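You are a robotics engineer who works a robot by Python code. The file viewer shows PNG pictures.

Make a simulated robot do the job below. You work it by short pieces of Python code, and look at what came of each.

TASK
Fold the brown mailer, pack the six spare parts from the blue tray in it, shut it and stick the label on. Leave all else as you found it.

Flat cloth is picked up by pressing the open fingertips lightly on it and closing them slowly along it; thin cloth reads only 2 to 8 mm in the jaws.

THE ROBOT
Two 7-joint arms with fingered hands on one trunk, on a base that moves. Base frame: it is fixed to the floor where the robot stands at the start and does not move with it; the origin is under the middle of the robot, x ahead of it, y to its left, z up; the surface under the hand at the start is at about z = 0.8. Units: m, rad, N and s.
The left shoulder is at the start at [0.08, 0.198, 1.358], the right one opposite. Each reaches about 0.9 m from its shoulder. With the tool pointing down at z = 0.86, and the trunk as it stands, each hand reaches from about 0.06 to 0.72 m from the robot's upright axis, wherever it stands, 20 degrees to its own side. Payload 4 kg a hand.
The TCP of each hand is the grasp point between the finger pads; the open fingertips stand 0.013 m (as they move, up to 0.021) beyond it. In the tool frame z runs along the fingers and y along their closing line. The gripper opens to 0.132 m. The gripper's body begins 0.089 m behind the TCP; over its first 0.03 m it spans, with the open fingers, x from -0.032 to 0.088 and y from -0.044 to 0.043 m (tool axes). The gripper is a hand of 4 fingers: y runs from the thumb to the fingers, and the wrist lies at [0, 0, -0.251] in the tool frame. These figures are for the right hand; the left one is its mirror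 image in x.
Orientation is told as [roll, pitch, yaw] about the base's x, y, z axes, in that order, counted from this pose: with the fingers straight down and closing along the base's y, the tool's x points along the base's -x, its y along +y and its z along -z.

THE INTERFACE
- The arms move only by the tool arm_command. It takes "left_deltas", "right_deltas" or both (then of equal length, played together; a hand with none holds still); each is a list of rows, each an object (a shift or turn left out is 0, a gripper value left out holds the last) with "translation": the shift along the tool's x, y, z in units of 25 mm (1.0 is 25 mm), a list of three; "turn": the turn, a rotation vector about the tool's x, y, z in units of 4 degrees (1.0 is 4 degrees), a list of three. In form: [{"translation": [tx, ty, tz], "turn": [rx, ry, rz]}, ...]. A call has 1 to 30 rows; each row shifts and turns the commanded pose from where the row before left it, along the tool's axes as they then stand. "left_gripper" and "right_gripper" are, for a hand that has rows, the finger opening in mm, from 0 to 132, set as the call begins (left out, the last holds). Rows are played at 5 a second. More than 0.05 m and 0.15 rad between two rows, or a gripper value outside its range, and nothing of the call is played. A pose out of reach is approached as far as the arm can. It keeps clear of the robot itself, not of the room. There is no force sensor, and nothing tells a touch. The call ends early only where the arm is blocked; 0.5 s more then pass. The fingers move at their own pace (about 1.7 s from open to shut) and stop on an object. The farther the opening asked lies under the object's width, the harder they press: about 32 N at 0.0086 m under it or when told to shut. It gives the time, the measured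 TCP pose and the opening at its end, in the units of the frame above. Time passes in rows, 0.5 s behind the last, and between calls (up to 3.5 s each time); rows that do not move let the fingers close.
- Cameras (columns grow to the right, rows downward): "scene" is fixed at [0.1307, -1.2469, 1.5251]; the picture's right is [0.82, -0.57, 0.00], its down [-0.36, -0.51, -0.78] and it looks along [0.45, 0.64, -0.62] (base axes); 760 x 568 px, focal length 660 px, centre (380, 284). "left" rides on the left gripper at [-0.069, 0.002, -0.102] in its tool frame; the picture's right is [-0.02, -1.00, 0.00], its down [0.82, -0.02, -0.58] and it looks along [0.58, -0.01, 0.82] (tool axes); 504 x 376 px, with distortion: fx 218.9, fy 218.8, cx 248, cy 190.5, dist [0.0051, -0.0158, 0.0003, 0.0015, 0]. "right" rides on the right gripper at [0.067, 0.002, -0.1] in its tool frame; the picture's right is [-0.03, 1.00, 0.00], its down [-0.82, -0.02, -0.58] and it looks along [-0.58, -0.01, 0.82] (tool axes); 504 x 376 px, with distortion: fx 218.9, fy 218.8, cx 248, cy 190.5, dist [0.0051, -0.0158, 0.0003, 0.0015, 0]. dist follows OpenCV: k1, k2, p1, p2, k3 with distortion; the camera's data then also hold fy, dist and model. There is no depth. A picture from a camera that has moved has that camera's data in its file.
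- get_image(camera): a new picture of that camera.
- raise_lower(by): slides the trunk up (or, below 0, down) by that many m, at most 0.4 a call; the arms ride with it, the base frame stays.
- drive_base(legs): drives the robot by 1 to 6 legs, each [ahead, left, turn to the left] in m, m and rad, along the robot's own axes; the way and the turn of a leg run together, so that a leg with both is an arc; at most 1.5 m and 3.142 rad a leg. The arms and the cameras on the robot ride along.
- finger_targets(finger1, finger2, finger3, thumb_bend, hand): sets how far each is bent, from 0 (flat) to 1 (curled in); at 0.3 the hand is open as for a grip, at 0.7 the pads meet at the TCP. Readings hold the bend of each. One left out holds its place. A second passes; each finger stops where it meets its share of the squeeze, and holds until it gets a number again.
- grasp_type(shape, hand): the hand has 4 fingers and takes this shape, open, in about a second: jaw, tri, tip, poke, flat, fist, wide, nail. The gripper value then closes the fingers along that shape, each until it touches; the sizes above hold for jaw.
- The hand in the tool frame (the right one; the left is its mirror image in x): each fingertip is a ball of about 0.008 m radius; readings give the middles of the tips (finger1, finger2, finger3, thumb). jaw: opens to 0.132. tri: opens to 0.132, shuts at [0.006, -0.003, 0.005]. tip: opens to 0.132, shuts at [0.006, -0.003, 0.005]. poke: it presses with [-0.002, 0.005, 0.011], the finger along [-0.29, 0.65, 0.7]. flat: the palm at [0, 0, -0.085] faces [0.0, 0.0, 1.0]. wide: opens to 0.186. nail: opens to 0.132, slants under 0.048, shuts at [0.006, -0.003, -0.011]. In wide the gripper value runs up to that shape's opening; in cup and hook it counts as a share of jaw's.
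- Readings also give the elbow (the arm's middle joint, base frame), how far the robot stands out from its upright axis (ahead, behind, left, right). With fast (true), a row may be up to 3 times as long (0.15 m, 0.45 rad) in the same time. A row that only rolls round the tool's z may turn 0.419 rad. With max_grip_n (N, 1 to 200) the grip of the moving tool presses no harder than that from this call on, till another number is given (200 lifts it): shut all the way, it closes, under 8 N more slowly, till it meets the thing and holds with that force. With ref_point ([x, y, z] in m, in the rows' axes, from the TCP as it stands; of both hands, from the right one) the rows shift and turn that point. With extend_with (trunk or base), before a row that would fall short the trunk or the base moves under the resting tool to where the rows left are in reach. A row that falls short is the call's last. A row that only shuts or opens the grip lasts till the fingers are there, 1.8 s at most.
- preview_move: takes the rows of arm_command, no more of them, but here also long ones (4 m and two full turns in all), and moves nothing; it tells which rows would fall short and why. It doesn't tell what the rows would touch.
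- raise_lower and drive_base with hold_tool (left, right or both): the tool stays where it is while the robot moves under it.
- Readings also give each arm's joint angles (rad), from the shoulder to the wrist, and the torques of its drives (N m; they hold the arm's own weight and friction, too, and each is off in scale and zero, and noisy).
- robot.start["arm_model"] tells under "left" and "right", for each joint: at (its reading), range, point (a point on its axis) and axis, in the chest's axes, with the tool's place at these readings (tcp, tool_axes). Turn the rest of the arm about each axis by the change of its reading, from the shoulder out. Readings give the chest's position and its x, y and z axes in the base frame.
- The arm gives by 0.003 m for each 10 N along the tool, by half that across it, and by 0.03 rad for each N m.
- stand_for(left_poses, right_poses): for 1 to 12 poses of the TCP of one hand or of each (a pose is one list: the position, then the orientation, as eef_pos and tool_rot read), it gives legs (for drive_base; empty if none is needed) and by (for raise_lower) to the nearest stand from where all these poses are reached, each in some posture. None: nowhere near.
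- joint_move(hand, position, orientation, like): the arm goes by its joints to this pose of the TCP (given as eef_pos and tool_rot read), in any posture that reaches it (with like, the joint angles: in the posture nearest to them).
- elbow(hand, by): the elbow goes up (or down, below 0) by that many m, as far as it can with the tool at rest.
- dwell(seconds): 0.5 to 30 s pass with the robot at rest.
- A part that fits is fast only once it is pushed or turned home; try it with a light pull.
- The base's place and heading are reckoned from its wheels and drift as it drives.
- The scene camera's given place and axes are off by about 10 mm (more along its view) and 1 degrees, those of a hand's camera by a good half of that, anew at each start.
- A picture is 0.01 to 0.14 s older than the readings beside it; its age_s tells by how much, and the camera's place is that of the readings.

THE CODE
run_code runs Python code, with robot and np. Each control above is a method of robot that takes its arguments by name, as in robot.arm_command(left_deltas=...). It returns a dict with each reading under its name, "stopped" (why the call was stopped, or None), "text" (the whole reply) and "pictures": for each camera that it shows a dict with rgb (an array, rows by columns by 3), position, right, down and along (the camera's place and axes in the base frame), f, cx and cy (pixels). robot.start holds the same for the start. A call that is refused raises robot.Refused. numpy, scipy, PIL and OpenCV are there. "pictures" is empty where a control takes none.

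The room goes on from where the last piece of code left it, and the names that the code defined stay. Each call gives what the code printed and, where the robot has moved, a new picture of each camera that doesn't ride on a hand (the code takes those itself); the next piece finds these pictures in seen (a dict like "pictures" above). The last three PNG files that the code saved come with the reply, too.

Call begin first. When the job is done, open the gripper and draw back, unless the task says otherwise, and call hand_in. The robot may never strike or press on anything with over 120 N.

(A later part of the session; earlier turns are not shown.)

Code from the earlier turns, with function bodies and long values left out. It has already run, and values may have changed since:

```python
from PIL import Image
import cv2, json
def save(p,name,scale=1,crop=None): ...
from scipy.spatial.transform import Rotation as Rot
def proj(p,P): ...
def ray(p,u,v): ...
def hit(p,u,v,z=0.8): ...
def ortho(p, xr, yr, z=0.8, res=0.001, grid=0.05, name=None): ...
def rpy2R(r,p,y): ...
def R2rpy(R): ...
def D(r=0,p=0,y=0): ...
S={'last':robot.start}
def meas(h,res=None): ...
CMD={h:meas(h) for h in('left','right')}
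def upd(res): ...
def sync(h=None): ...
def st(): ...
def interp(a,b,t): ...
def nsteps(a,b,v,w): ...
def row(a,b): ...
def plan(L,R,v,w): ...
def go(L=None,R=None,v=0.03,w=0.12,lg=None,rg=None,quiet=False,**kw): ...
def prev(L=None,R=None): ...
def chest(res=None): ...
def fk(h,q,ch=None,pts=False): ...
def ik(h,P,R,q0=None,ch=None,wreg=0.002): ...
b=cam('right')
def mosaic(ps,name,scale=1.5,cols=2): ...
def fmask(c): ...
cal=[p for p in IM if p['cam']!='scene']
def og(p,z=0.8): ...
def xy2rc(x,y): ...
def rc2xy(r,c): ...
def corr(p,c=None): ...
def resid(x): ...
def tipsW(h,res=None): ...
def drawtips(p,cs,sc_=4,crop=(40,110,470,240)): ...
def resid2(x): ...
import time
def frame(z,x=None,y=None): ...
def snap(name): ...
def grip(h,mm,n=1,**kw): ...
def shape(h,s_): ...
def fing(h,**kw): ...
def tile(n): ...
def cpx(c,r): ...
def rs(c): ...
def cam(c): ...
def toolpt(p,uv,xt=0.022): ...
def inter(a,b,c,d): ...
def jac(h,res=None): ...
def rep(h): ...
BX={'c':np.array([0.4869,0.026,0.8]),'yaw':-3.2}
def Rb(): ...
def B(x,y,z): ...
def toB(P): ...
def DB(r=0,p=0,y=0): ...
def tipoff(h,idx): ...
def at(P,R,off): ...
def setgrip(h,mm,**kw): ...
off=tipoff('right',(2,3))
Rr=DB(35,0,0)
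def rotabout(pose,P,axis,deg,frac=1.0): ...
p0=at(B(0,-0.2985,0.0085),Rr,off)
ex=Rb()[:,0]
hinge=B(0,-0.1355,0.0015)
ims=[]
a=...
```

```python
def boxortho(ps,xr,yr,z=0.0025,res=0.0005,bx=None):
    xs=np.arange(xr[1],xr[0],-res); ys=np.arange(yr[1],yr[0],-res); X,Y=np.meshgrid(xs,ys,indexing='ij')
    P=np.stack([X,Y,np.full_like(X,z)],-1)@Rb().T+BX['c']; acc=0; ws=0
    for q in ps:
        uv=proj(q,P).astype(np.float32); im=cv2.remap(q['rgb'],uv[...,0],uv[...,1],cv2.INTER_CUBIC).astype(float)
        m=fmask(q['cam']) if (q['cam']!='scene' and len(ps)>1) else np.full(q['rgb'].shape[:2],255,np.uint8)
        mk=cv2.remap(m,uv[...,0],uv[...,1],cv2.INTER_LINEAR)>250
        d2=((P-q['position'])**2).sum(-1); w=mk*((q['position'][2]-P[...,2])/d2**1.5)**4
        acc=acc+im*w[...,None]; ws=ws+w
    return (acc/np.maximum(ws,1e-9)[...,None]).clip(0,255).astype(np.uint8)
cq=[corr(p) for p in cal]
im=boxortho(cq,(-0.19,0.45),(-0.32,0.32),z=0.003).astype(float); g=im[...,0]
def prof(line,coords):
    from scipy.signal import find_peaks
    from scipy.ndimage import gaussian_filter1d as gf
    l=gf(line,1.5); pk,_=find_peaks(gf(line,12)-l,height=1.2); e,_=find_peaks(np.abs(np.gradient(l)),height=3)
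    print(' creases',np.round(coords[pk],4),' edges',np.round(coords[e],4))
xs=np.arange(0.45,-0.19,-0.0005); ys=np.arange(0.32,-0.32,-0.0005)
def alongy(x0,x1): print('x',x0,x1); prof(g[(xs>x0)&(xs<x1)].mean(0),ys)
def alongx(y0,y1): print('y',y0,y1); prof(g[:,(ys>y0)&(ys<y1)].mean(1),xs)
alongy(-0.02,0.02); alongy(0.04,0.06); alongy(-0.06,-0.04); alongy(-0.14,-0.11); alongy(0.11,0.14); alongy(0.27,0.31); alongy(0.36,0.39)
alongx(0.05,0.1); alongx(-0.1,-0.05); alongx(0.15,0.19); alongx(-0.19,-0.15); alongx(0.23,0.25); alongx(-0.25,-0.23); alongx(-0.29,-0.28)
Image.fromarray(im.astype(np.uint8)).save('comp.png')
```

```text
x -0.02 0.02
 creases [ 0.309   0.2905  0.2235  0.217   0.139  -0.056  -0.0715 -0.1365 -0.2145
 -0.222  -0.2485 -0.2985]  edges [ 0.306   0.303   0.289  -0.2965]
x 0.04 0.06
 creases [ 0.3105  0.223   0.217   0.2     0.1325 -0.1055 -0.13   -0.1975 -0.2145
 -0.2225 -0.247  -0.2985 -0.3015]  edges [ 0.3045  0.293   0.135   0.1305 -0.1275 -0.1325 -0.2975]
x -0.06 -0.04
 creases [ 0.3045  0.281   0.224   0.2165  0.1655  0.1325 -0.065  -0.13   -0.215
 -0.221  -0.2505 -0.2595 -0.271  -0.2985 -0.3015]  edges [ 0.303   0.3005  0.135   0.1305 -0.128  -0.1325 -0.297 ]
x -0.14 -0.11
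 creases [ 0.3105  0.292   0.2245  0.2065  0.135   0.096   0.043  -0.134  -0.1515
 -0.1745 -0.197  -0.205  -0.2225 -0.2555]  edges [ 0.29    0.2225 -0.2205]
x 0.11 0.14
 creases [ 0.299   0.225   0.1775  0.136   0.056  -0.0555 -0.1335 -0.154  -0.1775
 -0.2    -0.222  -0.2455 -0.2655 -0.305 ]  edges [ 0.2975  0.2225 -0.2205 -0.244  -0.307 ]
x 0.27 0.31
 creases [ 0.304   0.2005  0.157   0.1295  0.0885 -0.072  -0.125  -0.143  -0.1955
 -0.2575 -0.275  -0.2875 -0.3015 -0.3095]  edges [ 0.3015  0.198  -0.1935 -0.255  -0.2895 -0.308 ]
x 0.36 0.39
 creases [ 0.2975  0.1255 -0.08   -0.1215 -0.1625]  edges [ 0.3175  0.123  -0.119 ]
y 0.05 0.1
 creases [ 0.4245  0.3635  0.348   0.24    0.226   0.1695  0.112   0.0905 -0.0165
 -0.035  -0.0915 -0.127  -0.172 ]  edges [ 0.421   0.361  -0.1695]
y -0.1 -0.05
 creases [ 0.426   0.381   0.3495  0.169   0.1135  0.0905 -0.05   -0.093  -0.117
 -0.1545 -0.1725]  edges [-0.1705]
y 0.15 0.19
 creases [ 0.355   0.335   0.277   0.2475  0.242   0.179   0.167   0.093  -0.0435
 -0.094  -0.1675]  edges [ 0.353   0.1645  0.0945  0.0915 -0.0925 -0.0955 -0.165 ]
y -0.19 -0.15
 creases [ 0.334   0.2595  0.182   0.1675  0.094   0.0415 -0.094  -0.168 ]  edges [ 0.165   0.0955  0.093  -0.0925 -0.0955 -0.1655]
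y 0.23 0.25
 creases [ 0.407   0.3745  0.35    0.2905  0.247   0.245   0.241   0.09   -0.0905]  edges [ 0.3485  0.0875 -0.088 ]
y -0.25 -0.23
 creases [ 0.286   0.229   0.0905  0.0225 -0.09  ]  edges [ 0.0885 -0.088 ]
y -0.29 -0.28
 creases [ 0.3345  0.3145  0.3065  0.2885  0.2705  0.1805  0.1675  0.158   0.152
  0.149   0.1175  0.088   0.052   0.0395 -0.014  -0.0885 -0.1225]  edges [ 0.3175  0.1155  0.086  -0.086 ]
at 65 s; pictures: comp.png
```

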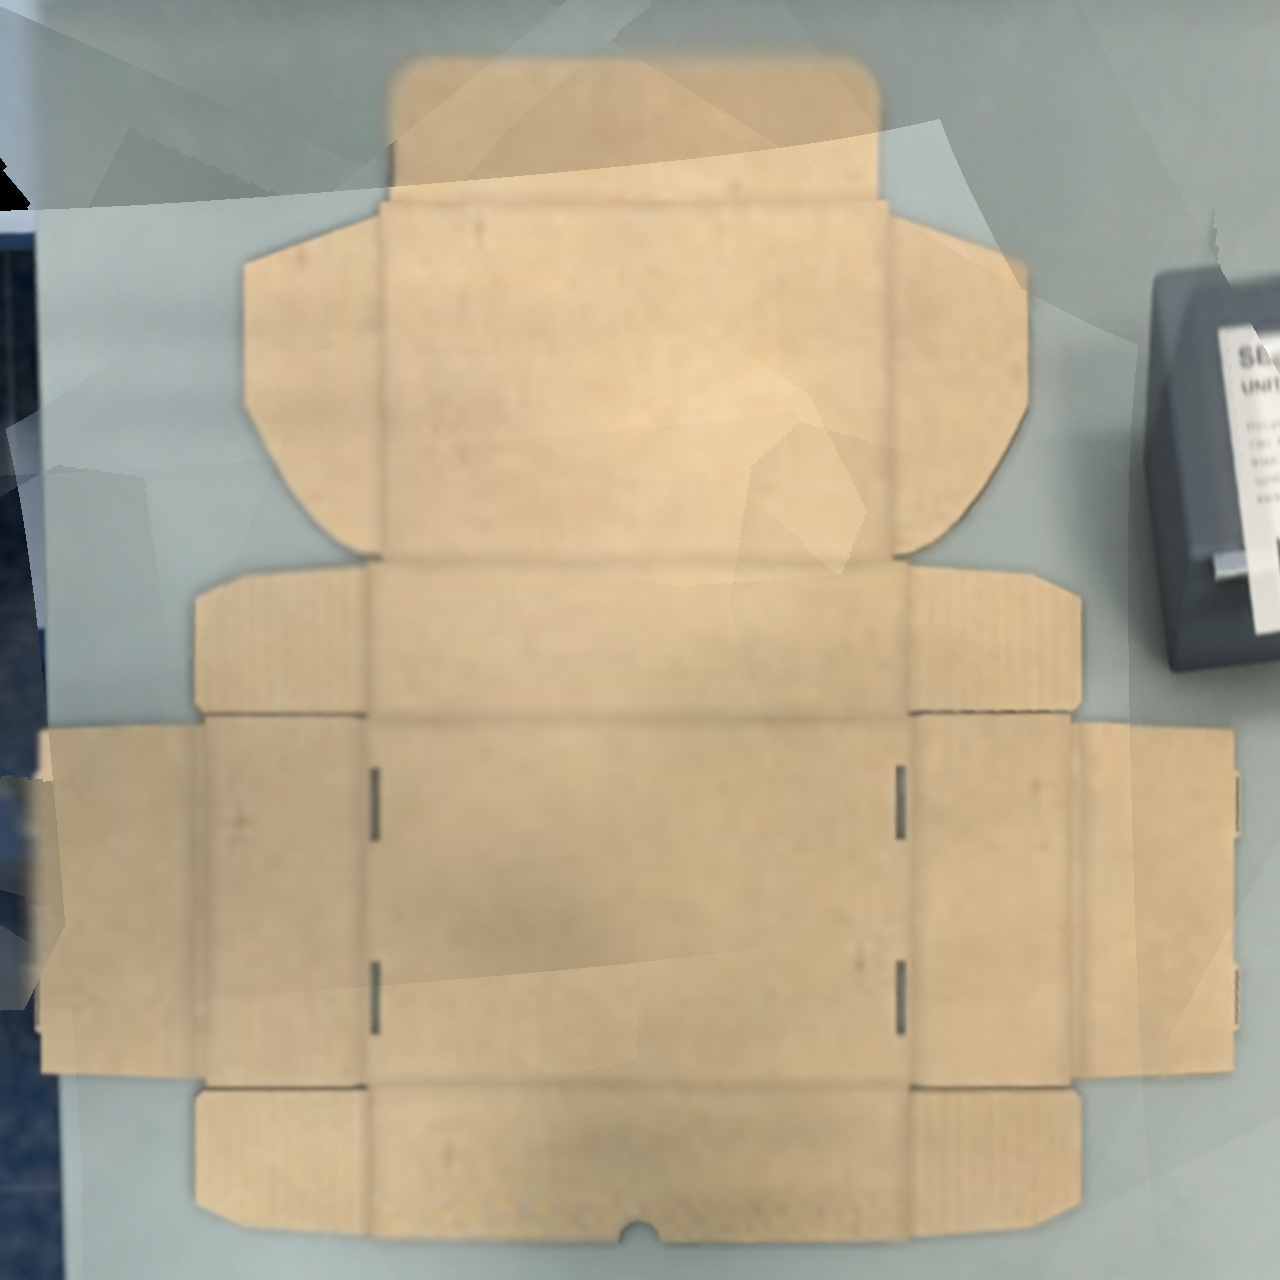

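```python
TH=0.0025
HX,HY=0.0915,0.1377
def T4(R=np.eye(3),t=(0,0,0)):
    M=np.eye(4); M[:3,:3]=R; M[:3,3]=t; return M
def hingeT(p,axis,deg):
    Q=Rot.from_rotvec(np.array(axis,float)*np.radians(deg)).as_matrix(); p=np.array([p[0],p[1],TH/2]); return T4(Q,p-Q@p)
PAN={}  # name:(parent,hinge point,axis,flat polygon)
PAN['base']=(None,None,None,[(-HX,-HY),(HX,-HY),(HX,HY),(-HX,HY)])
PAN['F']=('base',(-HX,0),(0,1,0),[(-HX,-0.1345),(-0.170,-0.1345),(-0.170,-0.011),(-0.161,0),(-0.170,0.011),(-0.170,0.1345),(-HX,0.1345)])
PAN['K']=('base',(HX,0),(0,-1,0),[(HX,-0.1345),(0.170,-0.1345),(0.170,0.1345),(HX,0.1345)])
PAN['lid']=('K',(0.170,0),(0,-1,0),[(0.170,-0.127),(0.3495,-0.127),(0.3495,0.127),(0.170,0.127)])
PAN['tuck']=('lid',(0.3495,0),(0,-1,0),[(0.3495,-0.1215),(0.405,-0.1215),(0.417,-0.116),(0.422,-0.104),(0.422,0.104),(0.417,0.116),(0.405,0.1215),(0.3495,0.1215)])
for s_,n in((1,'L'),(-1,'R')):
    f=lambda L_:[(x,y*s_) for x,y in L_]
    PAN['o'+n]=('base',(0,s_*HY),(s_,0,0),f([(-0.093,HY),(-0.093,0.2157),(0.093,0.2157),(0.093,HY)]))
    PAN['t'+n]=('o'+n,(0,s_*0.2157),(s_,0,0),f([(-0.0885,0.2157),(-0.0885,0.2227),(0.0885,0.2227),(0.0885,0.2157)]))
    PAN['i'+n]=('t'+n,(0,s_*0.2227),(s_,0,0),f([(-0.0885,0.2227),(-0.0855,0.298),(-0.065,0.298),(-0.063,0.301),(-0.034,0.301),(-0.032,0.298),(0.032,0.298),(0.034,0.301),(0.063,0.301),(0.065,0.298),(0.0855,0.298),(0.0885,0.2227)]))
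    for sx,w in((-1,'F'),(1,'K')):
        PAN['e'+w+n]=(w,(0,s_*0.1345),(s_,0,0),[(sx*x,y) for x,y in f([(0.0945,0.1345),(0.0945,0.217),(0.099,0.2215),(0.151,0.2215),(0.163,0.198),(0.168,0.1345)])])
    PAN['d'+n]=('lid',(0,s_*0.127),(s_,0,0),f([(0.1725,0.127),(0.174,0.139),(0.185,0.158),(0.205,0.175),(0.248,0.196),(0.318,0.196),(0.343,0.127)]))
ST={k:0.0 for k in PAN if k!='base'}; ST.update(x=0.4869-0.0005,y=0.027,yaw=-3.2,z=0.0,roll=0.,pitch=0.)
def setBX(s=None):
    s=s or ST; BX['c']=np.array([s['x'],s['y'],0.8]); BX['yaw']=s['yaw']
def panT(s=None):
    s=s or ST; T={'base':T4(Rot.from_euler('xyz',[s['roll'],s['pitch'],s['yaw']],degrees=True).as_matrix(),(s['x'],s['y'],0.8+s['z']))}
    for k,(par,hp,ax,_) in PAN.items():
        if par: T[k]=T[par]@hingeT(hp,ax,s[k])
    return T
def PW(name,x,y,z=TH/2,s=None): return (panT(s)[name]@np.array([x,y,z,1.]))[:3]
def polys(s=None):
    T=panT(s); return {k:(np.c_[np.array(v[3]),np.full(len(v[3]),TH*0.7),np.ones(len(v[3]))]@T[k].T)[:,:3] for k,v in PAN.items()},T
from matplotlib.path import Path as MPath
MP={k:MPath(np.array(v[3])) for k,v in PAN.items()}
def edgepts(p,s=None,names=None,step=0.004,vis=True):
    PL,T=polys(s); P=[];Tn=[];own=[]
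    for k,V in PL.items():
        if names and k not in names: continue
        V0=np.array(PAN[k][3])
        for i in range(len(V)):
            a,b=V[i],V[(i+1)%len(V)]; n=max(1,int(np.linalg.norm(V0[i]-V0[(i+1)%len(V)])/step))
            for t in (np.arange(n)+0.5)/n: P.append(a+(b-a)*t); Tn.append((b-a)/np.linalg.norm(b-a)); own.append(k)
    P=np.array(P); Tn=np.array(Tn); own=np.array(own); v=np.ones(len(P),bool)
    if vis:
        for k in PL:
            Ti=np.linalg.inv(T[k]); o=Ti[:3,:3]@p['position']+Ti[:3,3]; Q=P@Ti[:3,:3].T+Ti[:3,3]
            den=(Q[:,2]-o[2]); den[np.abs(den)<1e-9]=1e-9; t=(TH*0.7-o[2])/den; X=o+(Q-o)*t[:,None]
            v&=~((t>0)&((1-t)*np.linalg.norm(Q-o,axis=1)>0.005)&MP[k].contains_points(X[:,:2])&(own!=k))
    return P,Tn,own,v
def over(p,s=None,sc_=None,crop=None,col=(255,0,0),extra=None,names=None):
    if p['cam']=='scene': sc_=sc_ or 3; crop=crop or (0,20,400,300)
    else: sc_=sc_ or 2; crop=crop or (0,0,504,376)
    im=cv2.resize(p['rgb'][crop[1]:crop[3],crop[0]:crop[2]],None,fx=sc_,fy=sc_,interpolation=cv2.INTER_CUBIC)
    if col is not None:
        P,_,own,v=edgepts(p,s,names); uv=(proj(p,P[v])+0.5-crop[:2])*sc_-0.5
        for u in uv:
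            if -5<u[0]<3000 and -5<u[1]<3000: cv2.circle(im,(int(round(u[0])),int(round(u[1]))),1,col,-1)
    if extra is not None:
        for u in (proj(p,np.array(extra))+0.5-crop[:2])*sc_-0.5: cv2.circle(im,(int(u[0]),int(u[1])),4,(0,255,0),1)
    return im
def sv(im,name): Image.fromarray(im).save(name)
setBX()
a=cam('right'); b=cam('scene'); c=cam('left')
sv(over(a),'r.png'); sv(over(b),'s.png'); sv(over(c),'l.png')
```

```text
Traceback (most recent call last):
  File "code21", line 33, in <module>
    from matplotlib.path import Path as MPath
ModuleNotFoundError: No module named 'matplotlib'
at 65 s; pictures: none, as the robot has not moved
```

```python
def inpoly(V,X):
    V=np.asarray(V); ins=np.zeros(len(X),bool)
    for i in range(len(V)):
        a,b=V[i],V[i-1]
        if a[1]==b[1]: continue
        ins^=((a[1]>X[:,1])!=(b[1]>X[:,1]))&(X[:,0]<(b[0]-a[0])*(X[:,1]-a[1])/(b[1]-a[1])+a[0])
    return ins
def samp(k,step):
    V=np.array(PAN[k][3]); P=[];Tn=[]
    for i in range(len(V)):
        a,b=V[i],V[(i+1)%len(V)]; L_=np.linalg.norm(b-a); n=max(1,int(L_/step))
        for t in (np.arange(n)+0.5)/n: P.append([*(a+(b-a)*t),TH*0.7]); Tn.append([*((b-a)/L_),0])
    return np.array(P),np.array(Tn)
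SAMP={k:samp(k,0.004) for k in PAN}
SLOTS=np.array([[sx*x,sy*0.1312,TH] for sx in(1,-1) for sy in (1,-1) for x in (0.031,0.049,0.067)])
def edgepts(p,s=None,names=None,vis=True):
    T=panT(s); ks=[k for k in PAN if not names or k in names]
    P=np.vstack([SAMP[k][0]@T[k][:3,:3].T+T[k][:3,3] for k in ks]); Tn=np.vstack([SAMP[k][1]@T[k][:3,:3].T for k in ks]); own=np.concatenate([[k]*len(SAMP[k][0]) for k in ks]); v=np.ones(len(P),bool)
    if vis:
        for k in PAN:
            Ti=np.linalg.inv(T[k]); o=Ti[:3,:3]@p['position']+Ti[:3,3]; Q=P@Ti[:3,:3].T+Ti[:3,3]
            den=(Q[:,2]-o[2]); den[np.abs(den)<1e-9]=1e-9; t=(TH*0.7-o[2])/den; X=o+(Q-o)*t[:,None]
            v&=~((t>0)&((1-t)*np.linalg.norm(Q-o,axis=1)>0.005)&inpoly(PAN[k][3],X[:,:2])&(own!=k))
    return P,Tn,own,v
def over(p,s=None,sc_=None,crop=None,col=(255,0,0),extra=None,names=None):
    if p['cam']=='scene': sc_=sc_ or 3; crop=crop or (0,20,400,300)
    else: sc_=sc_ or 2; crop=crop or (0,0,504,376)
    im=cv2.resize(p['rgb'][crop[1]:crop[3],crop[0]:crop[2]],None,fx=sc_,fy=sc_,interpolation=cv2.INTER_CUBIC)
    if col is not None:
        P,_,own,v=edgepts(p,s,names); uv=(proj(p,P[v])+0.5-crop[:2])*sc_-0.5
        for u in uv:
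            if -5<u[0]<3000 and -5<u[1]<3000: cv2.circle(im,(int(round(u[0])),int(round(u[1]))),1,col,-1)
    if extra is not None:
        for u in (proj(p,np.array(extra))+0.5-crop[:2])*sc_-0.5: cv2.circle(im,(int(u[0]),int(u[1])),4,(0,255,0),1)
    return im
def sv(im,name): Image.fromarray(im).save(name)
from scipy.ndimage import map_coordinates
def grads(p,sig):
    key='g%g'%sig
    if key not in p:
        f=p['rgb'].astype(np.float32); lum=f.mean(2)+1; ch=(f[...,0]-f[...,2])/(lum+20)
        card=cv2.dilate(((ch>0.12)&(lum>35)).astype(np.uint8),np.ones((5,5),np.uint8))
        G=[]
        for I,w in ((np.log(lum+10),1.0),(ch,2.0)):
            I=cv2.GaussianBlur(I,(0,0),sig); G+=[w*cv2.Sobel(I,cv2.CV_32F,1,0)/8*sig*card,w*cv2.Sobel(I,cv2.CV_32F,0,1)/8*sig*card]
        p[key]=G
    return p[key]
def score(ps,s,names,sig):
    tot=0
    for p in ps:
        P,Tn,own,v=edgepts(p,s,names); uv=proj(p,P); d=proj(p,P+Tn*0.002)-uv; ln=np.linalg.norm(d,axis=1)+1e-9; n=np.c_[-d[:,1],d[:,0]]/ln[:,None]
        G=[map_coordinates(g,[uv[:,1],uv[:,0]],order=1,cval=0) for g in grads(p,sig)]
        a=np.hypot(G[0]*n[:,0]+G[1]*n[:,1],G[2]*n[:,0]+G[3]*n[:,1]); b=np.hypot(-G[0]*n[:,1]+G[1]*n[:,0],-G[2]*n[:,1]+G[3]*n[:,0])
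        e=np.clip(a-b,0,None); tot+=(v*np.minimum(ln,1.5)*np.tanh(e/0.12)).sum()
    return tot
from scipy.optimize import minimize
def fit(ps,keys,names=None,s=None,sigs=(3,1.2),apply=True):
    s=dict(s or ST); scl=np.array([0.002 if k in('x','y','z') else (0.7 if k in('yaw','roll','pitch') else 2.0) for k in keys])
    for sig in sigs:
        x0=np.array([s[k] for k in keys],float)
        f=lambda x:-score(ps,{**s,**dict(zip(keys,x0+x*scl))},names,sig)
        r=minimize(f,np.zeros(len(keys)),method='Nelder-Mead',options=dict(initial_simplex=np.vstack([np.zeros(len(keys)),np.eye(len(keys))*sig*0.7]),xatol=0.05,fatol=0.05,maxfev=120*len(keys)))
        s.update(dict(zip(keys,map(float,x0+r.x*scl))))
    print('fit',{k:round(s[k],4 if k in 'xyz' else 1) for k in keys},round(-r.fun,1))
    if apply: ST.update(s); setBX()
    return s
def scan(ps,key,vals,names=None,sig=2,apply=True):
    names=names or [key]; v=np.array([score(ps,{**ST,key:a},names,sig) for a in vals]); o=[i for i in np.argsort(-v) if (i==0 or v[i]>=v[i-1]) and (i==len(v)-1 or v[i]>=v[i+1])][:3]
    print('scan',key,[(float(vals[i]),round(v[i],1)) for i in o])
    if apply: ST[key]=float(vals[o[0]])
setBX()
a=cam('right'); b=cam('scene'); c=cam('left')
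t0=time.time()
fit([a,b,c],['x','y','yaw'],names=['base','F','K','lid','tuck','eFL','eFR','eKL','eKR','dL','dR']); fit([a,b],['oR','iR'],names=['oR','iR']); print(time.time()-t0)
sv(over(a),'r.png'); sv(over(b),'s.png')
```

```text
fit {'x': 0.489, 'y': 0.0292, 'yaw': -3.1} 526.6
fit {'oR': -0.8, 'iR': 3.0} 153.4
2.1842267513275146
at 65 s; pictures: r.png, s.png
```

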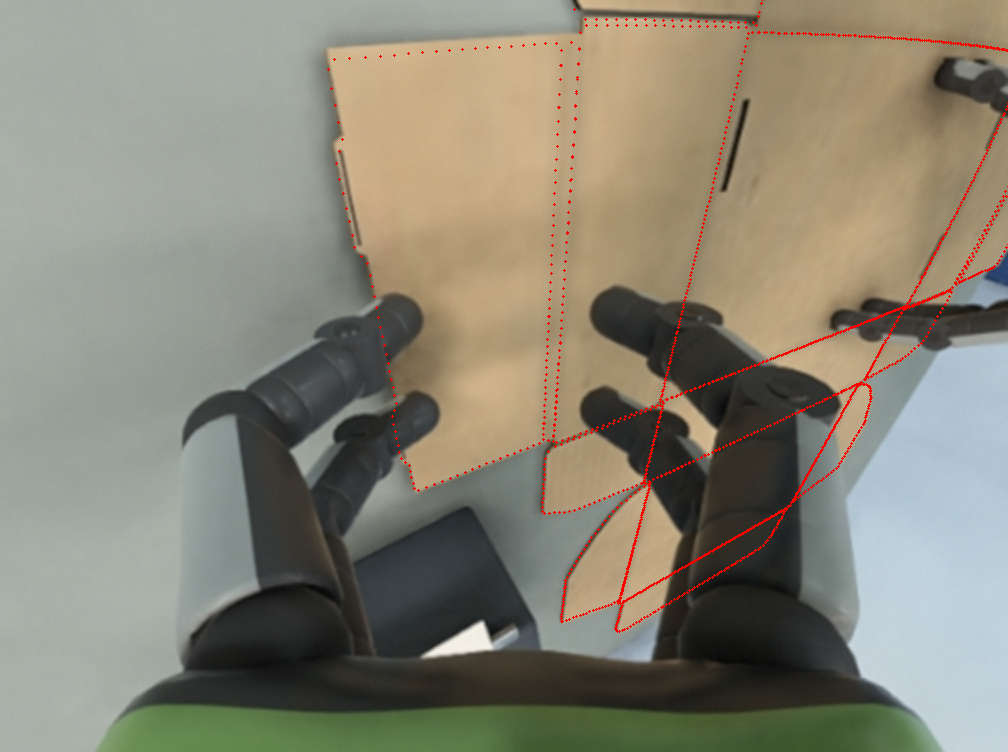

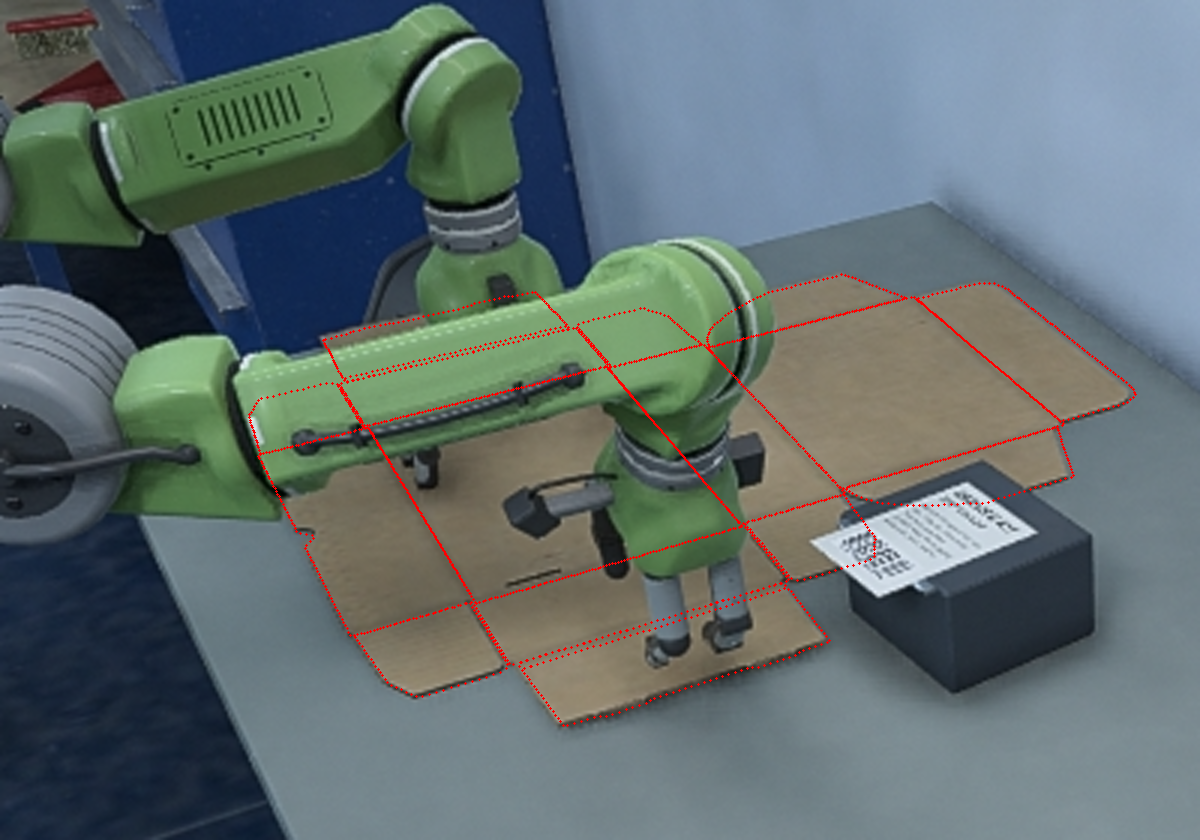

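```python
go(R=[at(B(0,-0.33,0.04),Rr,off),at(B(-0.02,-0.37,0.03),DB(40,0,0),off)],v=0.015)
a=cam('right'); b=cam('scene')
fit([a,b],['oR','iR'],names=['oR','iR'],sigs=(1.2,)); print(toB(PW('iR',0,-0.298)))
sv(over(a,col=None,sc_=4,crop=(200,0,504,260)),'r.png'); sv(over(b,col=None,sc_=6,crop=(120,180,320,290)),'s.png')
```

```text
left [0.4878 0.0696 0.814 ] rpy [ 0.   0.  86.9] err mm [ 0.8 -0.4  3. ] deg [-0.  -0.  -0.1] grip 0.1307 q [-0.3   0.09  0.35  1.31  2.38  2.17 -0.51]
right [ 0.4501 -0.3147  0.8549] rpy [40.3 -0.1 -3. ] err mm [ 0.4  2.4 -0.6] deg [ 0.3 -0.1  0.1] grip 0.0496 q [0.66 0.09 0.6  0.91 2.71 2.58 0.04]
fit {'oR': -0.8, 'iR': 4.3} 183.5
[ 3.17977662e-17 -2.97852376e-01  4.67366949e-03]
at 67 s; pictures: scene, r.png, s.png
```

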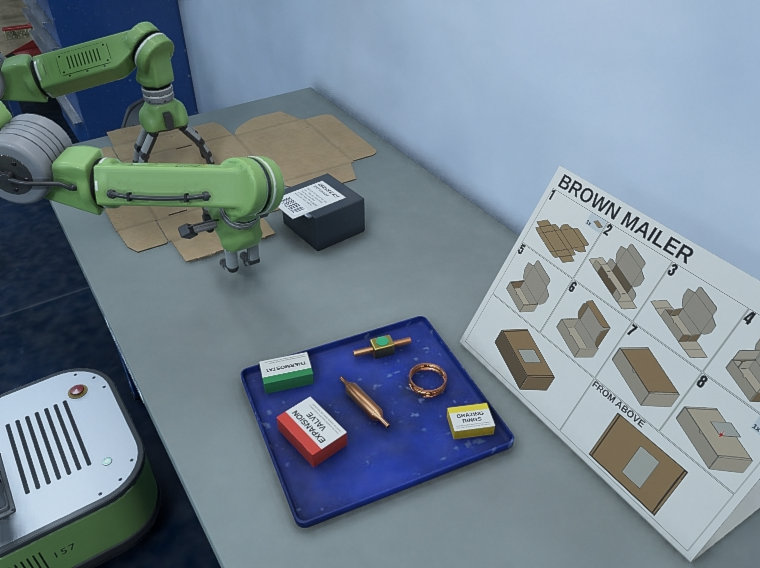

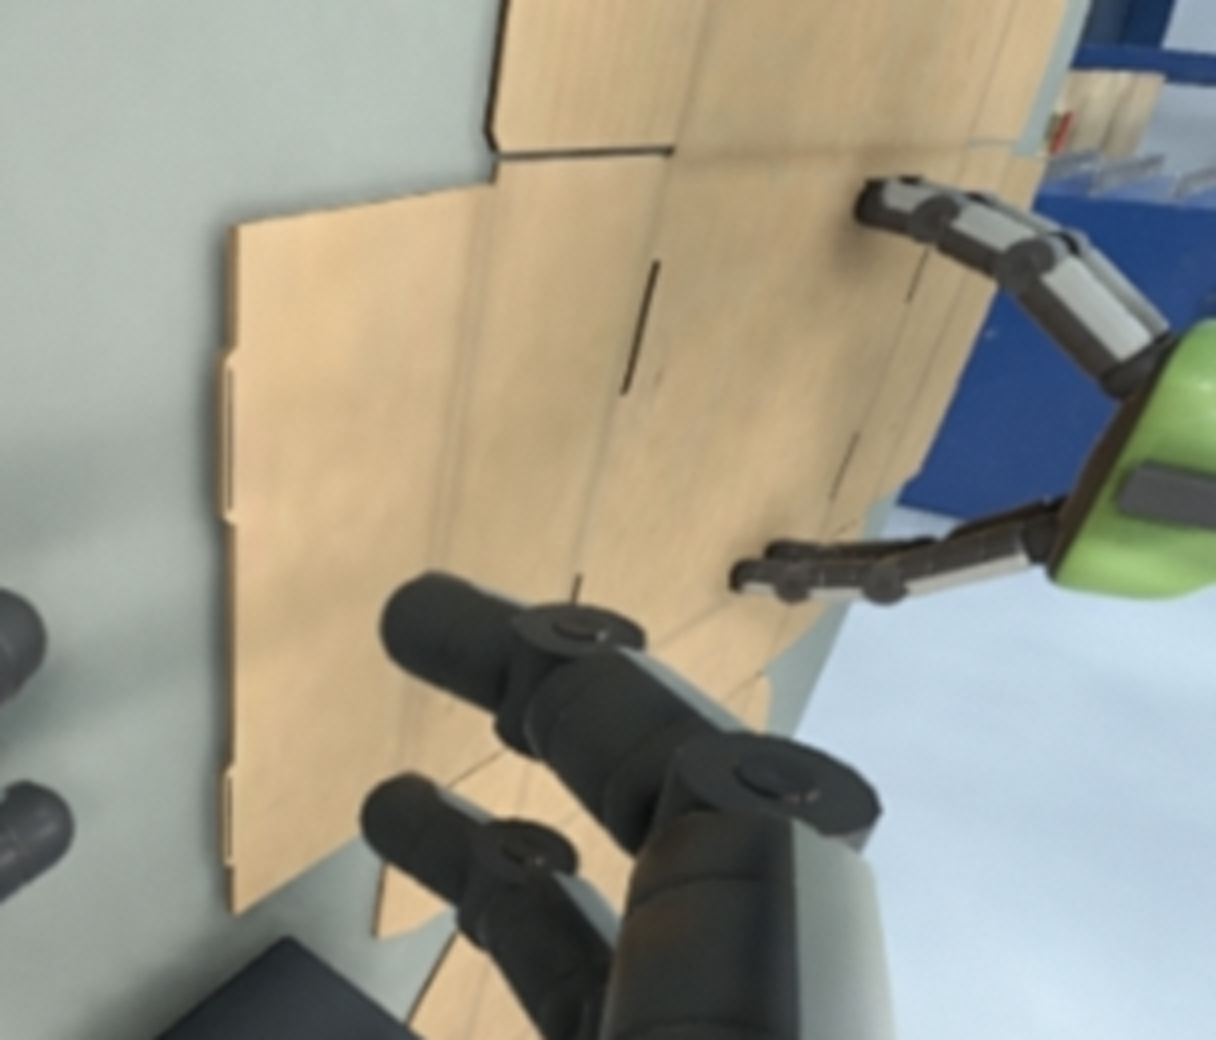

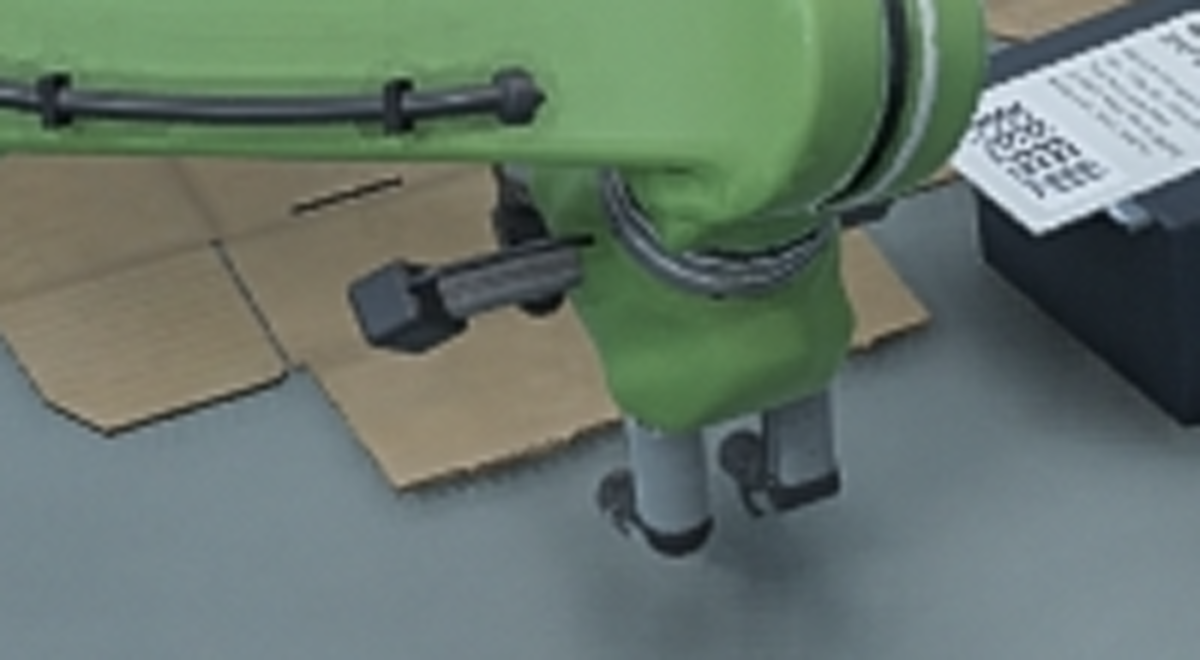

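```python
go(R=[at(B(0,-0.325,0.014),Rr,off),at(B(0,-0.318,0.0075),Rr,off)],v=0.012,quiet=True); rep('right')
ims=[]
for y in [-0.308,-0.304,-0.301]:
    go(R=at(B(0,y,0.0075),Rr,off),v=0.004,quiet=True); rep('right'); print(np.round(toB(tipsW('right')[2:]),4).tolist())
ims.append(cam('right'))
p0=at(B(0,-0.3015,0.0085),Rr,off); hinge=B(0,-0.221,0.0015); ex=Rb()[:,0]
for a in [5,12,20]:
    go(R=rotabout(p0,hinge,-ex,a),v=0.004,quiet=True); rep('right'); ims.append(cam('right'))
mosaic(ims,'m.png',1.4,2)
```

```text
right cmd [ 0.4727 -0.2642  0.831 ] err [-1.1  1.4  0.4] rot [ 0.4 -0.2  0.2] tipz [0.8456 0.8472 0.8091 0.8085] w 0.0496 tq [-0.45, 11.07, 14.44, 8.54, 0.51, 0.39, 0.02]
right cmd [ 0.4733 -0.2542  0.831 ] err [-1.   0.5  1. ] rot [ 0.3 -0.2  0.2] tipz [0.8461 0.8477 0.809  0.8081] w 0.0499 tq [-0.04, 10.83, 13.1, 7.42, 0.41, 0.23, -0.05]
[[0.0166, -0.3073, 0.009], [-0.02, -0.3074, 0.0081]]
right cmd [ 0.4735 -0.2502  0.831 ] err [-1.7 -0.1  0.4] rot [ 0.1 -0.2  0.2] tipz [0.8454 0.8471 0.8085 0.8076] w 0.0506 tq [-1.79, 10.62, 12.49, 6.83, 0.51, 0.44, 0.01]
[[0.0159, -0.304, 0.0085], [-0.0207, -0.304, 0.0076]]
right cmd [ 0.4736 -0.2472  0.831 ] err [-2.  -1.2  2. ] rot [-0.1 -0.3  0. ] tipz [0.8469 0.8486 0.8093 0.8089] w 0.0497 tq [-2.37, 8.93, 12.24, 7.41, 0.75, 0.66, 0.01]
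[[0.0154, -0.3025, 0.0093], [-0.0206, -0.302, 0.0089]]
right cmd [ 0.4738 -0.2448  0.8368] err [-1.8  0.1  1.9] rot [ 0.2 -0.2 -0.1] tipz [0.8501 0.8517 0.8158 0.817 ] w 0.0501 tq [-2.26, 10.37, 14.43, 8.98, 0.82, 0.69, -0.05]
right cmd [ 0.474  -0.2401  0.843 ] err [-2.6 -0.3 -0. ] rot [-0.4 -0.3 -0.4] tipz [0.8501 0.8518 0.8251 0.8249] w 0.0494 tq [-2.74, 9.15, 13.23, 8.23, 1.17, 0.96, -0.01]
right cmd [ 0.4744 -0.2339  0.8494] err [-0.7  1.  -0.3] rot [-0.1 -0.3 -0. ] tipz [0.8518 0.8535 0.8353 0.835 ] w 0.0487 tq [-0.48, 9.77, 14.22, 8.42, 0.19, 0.05, -0.06]
at 74 s; pictures: scene, m.png
```

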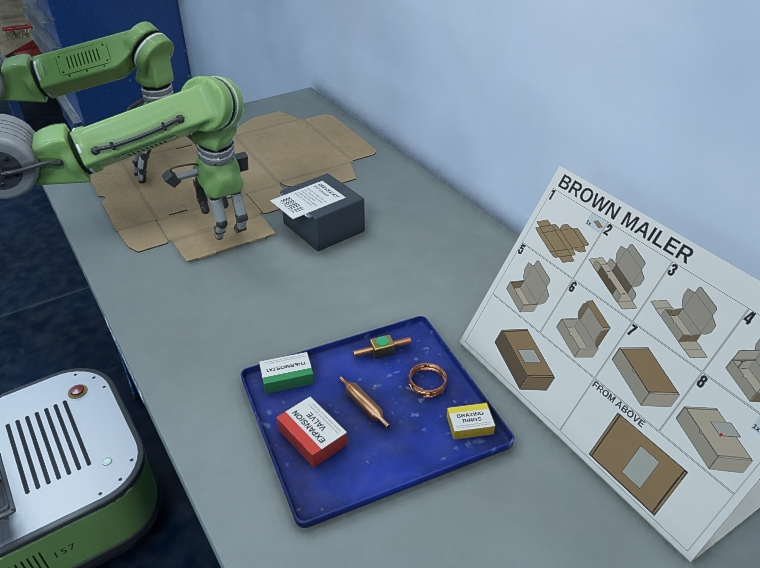

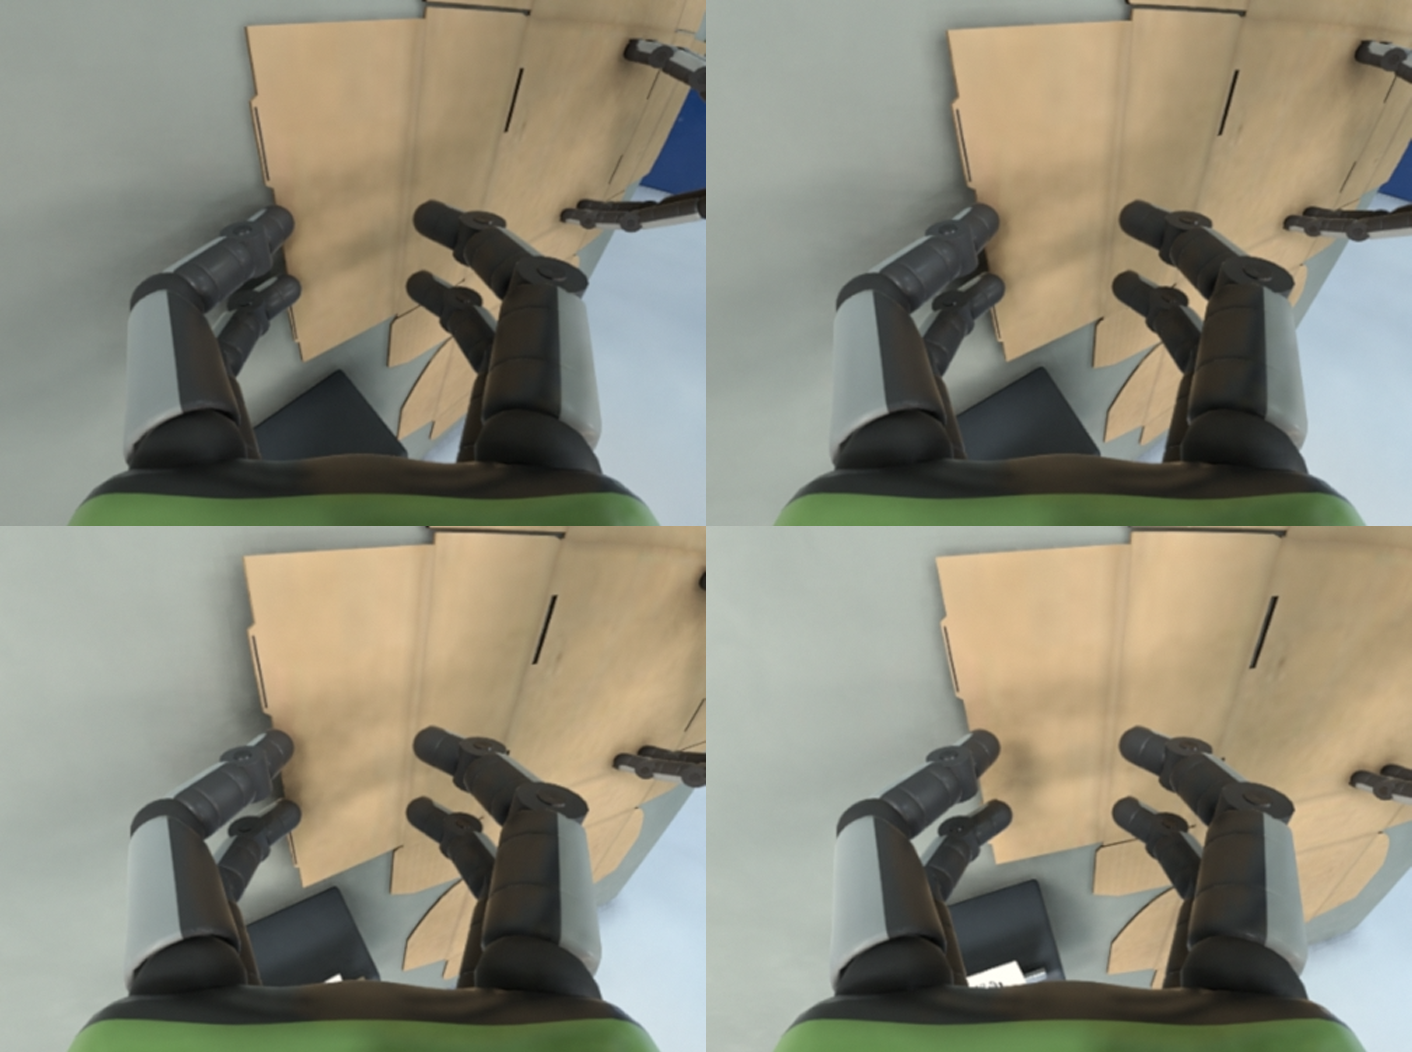

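```python
ST.update(oR=0,iR=3)
go(L=([0.487,0.07,0.835],None),R=([0.42,-0.28,0.95],D(10,0,0)),quiet=True)
Lp=B(0.04,0.0,0.011)
go(L=[(Lp+[0,0,0.02],D(0,0,87)),(Lp+[0,0,0.006],None)],v=0.02,quiet=True)
go(L=(Lp,None),quiet=True); rep('left')
go(L=(Lp+[-0.05,0.04,0],D(0,0,88)),v=0.01,quiet=True); rep('left')
a=cam('left'); b=cam('scene'); ST['x']-=0.05; ST['y']+=0.04; ST['yaw']+=1
FLAT=['base','F','K','lid','tuck','eFL','eFR','eKL','eKR','dL','dR','oL','oR']
fit([a,b],['x','y','yaw'],names=FLAT); sv(over(b),'s.png')
```

```text
left cmd [0.529 0.027 0.811] err [-0.3 -0.2  4.2] rot [-0.1 -0.1  0. ] tipz [0.8102 0.8097 0.8105 0.8107] w 0.1315 tq [1.12, 15.33, 4.81, 5.98, -0.05, -0.32, 0.06]
left cmd [0.479 0.067 0.811] err [ 0.1 -1.2  4. ] rot [0.  0.2 0.1] tipz [0.8102 0.8096 0.81   0.8095] w 0.1299 tq [1.37, 10.19, 4.15, 6.27, -0.52, 0.05, -0.03]
fit {'x': 0.4613, 'y': 0.0552, 'yaw': -4.2} 409.9
at 80 s; pictures: scene, s.png
```

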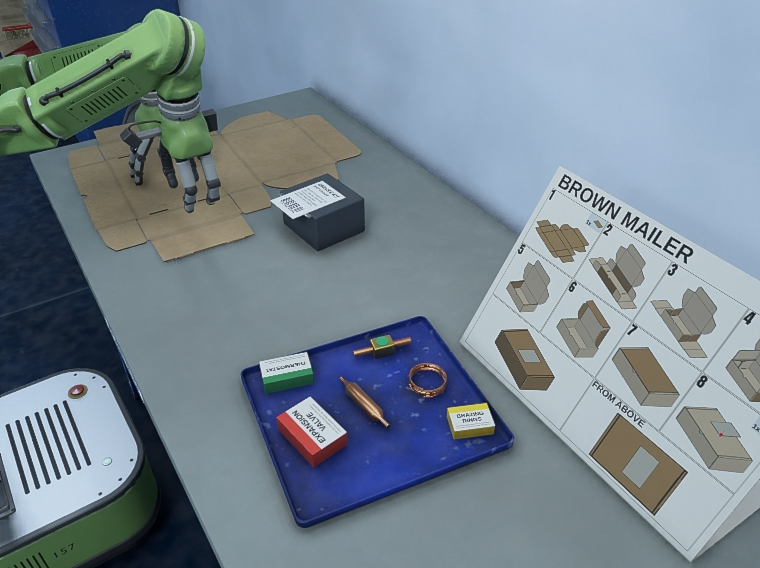

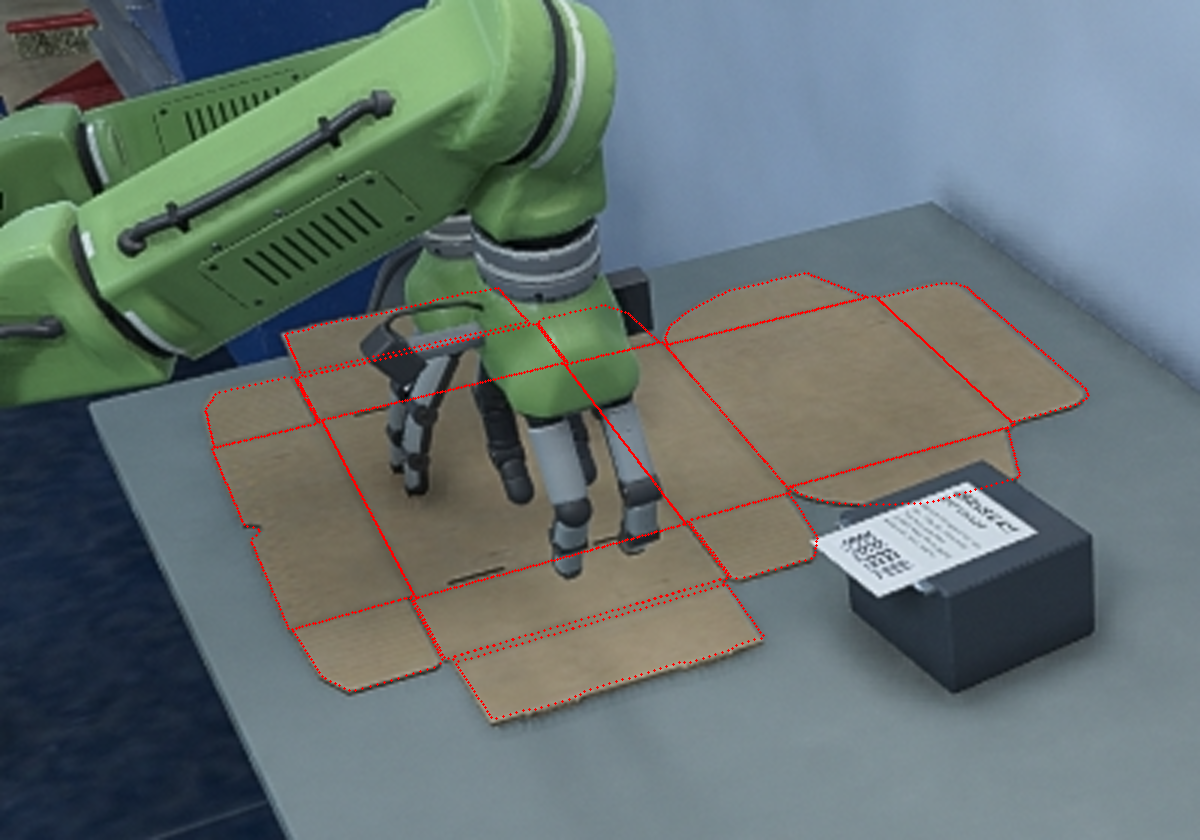

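```python
go(L=(CMD['left'][0]+[0,0,0.02],None),quiet=True)
fing('left',finger1=0.18,finger2=0.18,finger3=0.18,thumb_bend=0.18); upd(robot.dwell(seconds=1)); print(S['last']['left_fingertips'])
offL=tipoff('left',range(4))
RL=D(0,0,86); Pt=B(0.06,0,0.0105-0.004)
go(L=[at(Pt+[0,0,0.02],RL,offL),at(Pt+[0,0,0.006],RL,offL)],v=0.02,quiet=True)
go(L=at(Pt,RL,offL),quiet=True); rep('left')
go(L=at(Pt+[-0.05,0.04,0],D(0,0,88),offL),v=0.01,quiet=True); rep('left')
a=cam('left'); b=cam('scene'); print(ST['x'],ST['y']); ST['x']-=0.045; ST['y']+=0.036; ST['yaw']+=1
fit([a,b],['x','y','yaw'],names=FLAT); sv(over(b),'s.png')
```

```text
[[-0.0183, 0.0858, -0.0007], [0.0177, 0.0867, -0.0007], [0.0179, -0.0863, -0.0005], [-0.0183, -0.0872, -0.0007]]
left cmd [0.5208 0.0506 0.8058] err [-0.2  0.4  2.9] rot [-0.  -0.2  0. ] tipz [0.8105 0.8091 0.8098 0.8097] w 0.1588 tq [0.65, 15.32, 4.93, 6.53, -0.19, -0.14, 0.07]
left cmd [0.4708 0.0906 0.8058] err [ 0.2 -1.9  2.9] rot [-0.   0.4  0.5] tipz [0.808  0.809  0.8101 0.8099] w 0.1543 tq [1.37, 10.24, 4.23, 6.2, -0.49, -0.48, -0.02]
0.4612516648290991 0.055192423379928454
fit {'x': 0.4471, 'y': 0.0615, 'yaw': -4.1} 423.2
at 86 s; pictures: scene, s.png
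```

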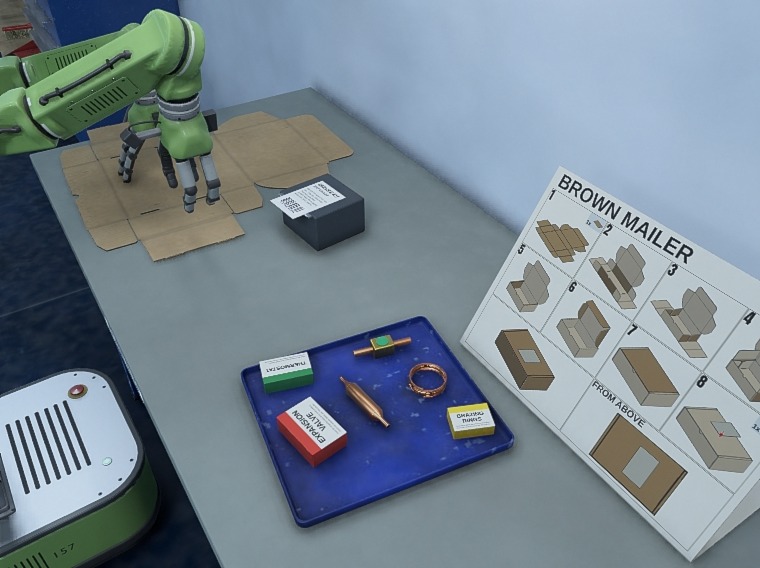

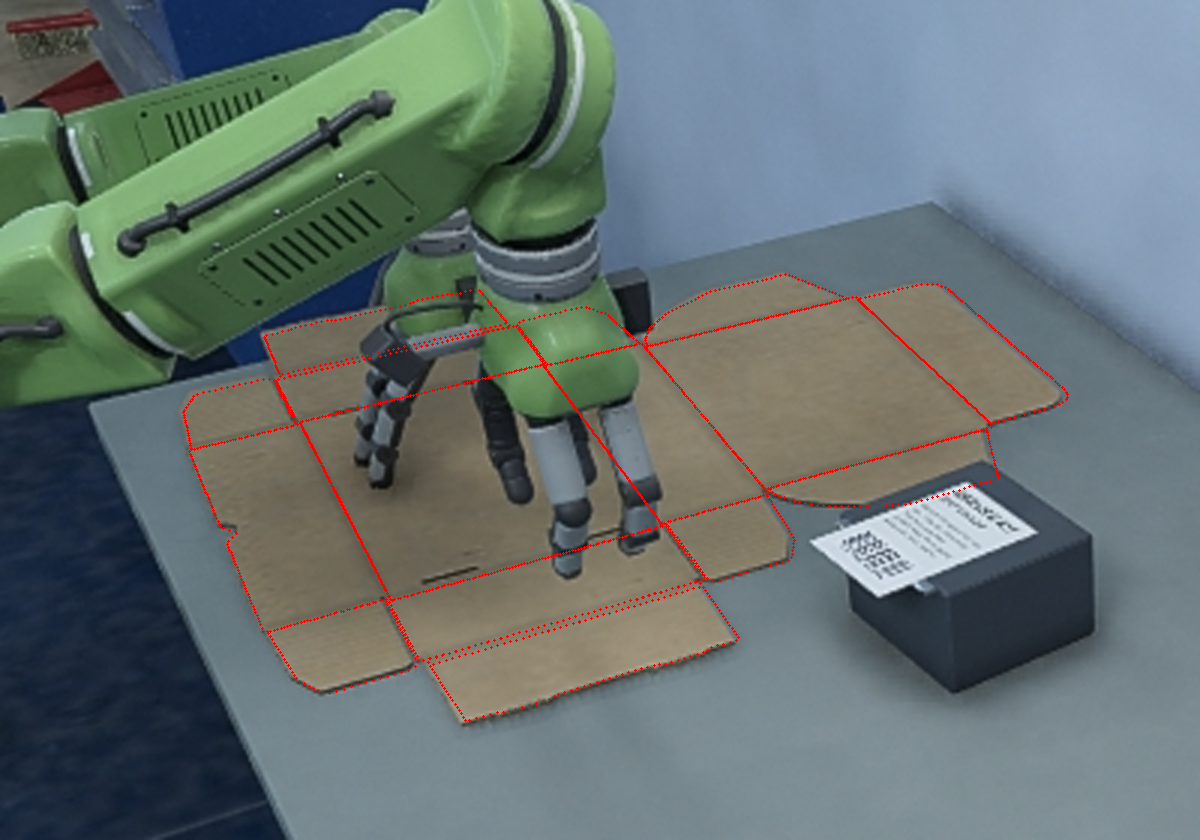

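```python
go(L=(CMD['left'][0]+[0,0,0.025],None),quiet=True)
setgrip('left',110)
offL=tipoff('left',range(4))
RL=D(0,0,86); Pt=B(0.06,0,0.0105-0.007)
go(L=[at(Pt+[0,0,0.025],RL,offL),at(Pt+[0,0,0.009],RL,offL)],v=0.02,quiet=True); rep('left')
go(L=at(Pt,RL,offL),v=0.004,quiet=True); rep('left')
go(L=at(Pt+[-0.04,0.03,0],D(0,0,88),offL),v=0.004,quiet=True); rep('left')
a=cam('left'); b=cam('scene'); print(ST['x'],ST['y'])
def fitpose(ps,guess,names=None):
    best=None
    for g in guess:
        s_={**ST,'x':ST['x']+g[0],'y':ST['y']+g[1],'yaw':ST['yaw']+g[2]}; v=score(ps,s_,names,3)
        if best is None or v>best[0]: best=(v,s_)
    return fit(ps,['x','y','yaw'],names=names,s=best[1])
fitpose([a,b],[(-0.04*t,0.03*t,0) for t in np.linspace(0,1,8)],FLAT); sv(over(b),'s.png')
```

```text
left 0.11 [[-0.0183, 0.0629, 0.0052], [0.0175, 0.063, 0.0066], [0.0183, -0.0632, 0.0059], [-0.0187, -0.0631, 0.0049]]
left cmd [0.5068 0.0569 0.8182] err [ 1.2  0.5 -1. ] rot [-0.  -0.1  0. ] tipz [0.8119 0.8105 0.8114 0.8124] w 0.11 tq [1.3, 16.71, 6.82, 9.2, -0.2, -0.14, -0.01]
left cmd [0.5068 0.0569 0.8092] err [ 0.4 -0.5  7. ] rot [-0.1 -0.2  0. ] tipz [0.8107 0.8113 0.8112 0.8115] w 0.1099 tq [0.82, 10.3, 2.81, 3.95, 0.14, -0.13, 0.01]
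left cmd [0.4668 0.0869 0.8092] err [2.6 0.1 6.8] rot [-0.1  0.   0.1] tipz [0.8118 0.8115 0.8107 0.8111] w 0.1102 tq [1.46, 5.51, 1.88, 2.63, -0.61, -0.16, 0.1]
0.44708284887233135 0.061534034013178765
fit {'x': 0.4465, 'y': 0.0632, 'yaw': -4.2} 419.3
at 95 s; pictures: scene, s.png
```

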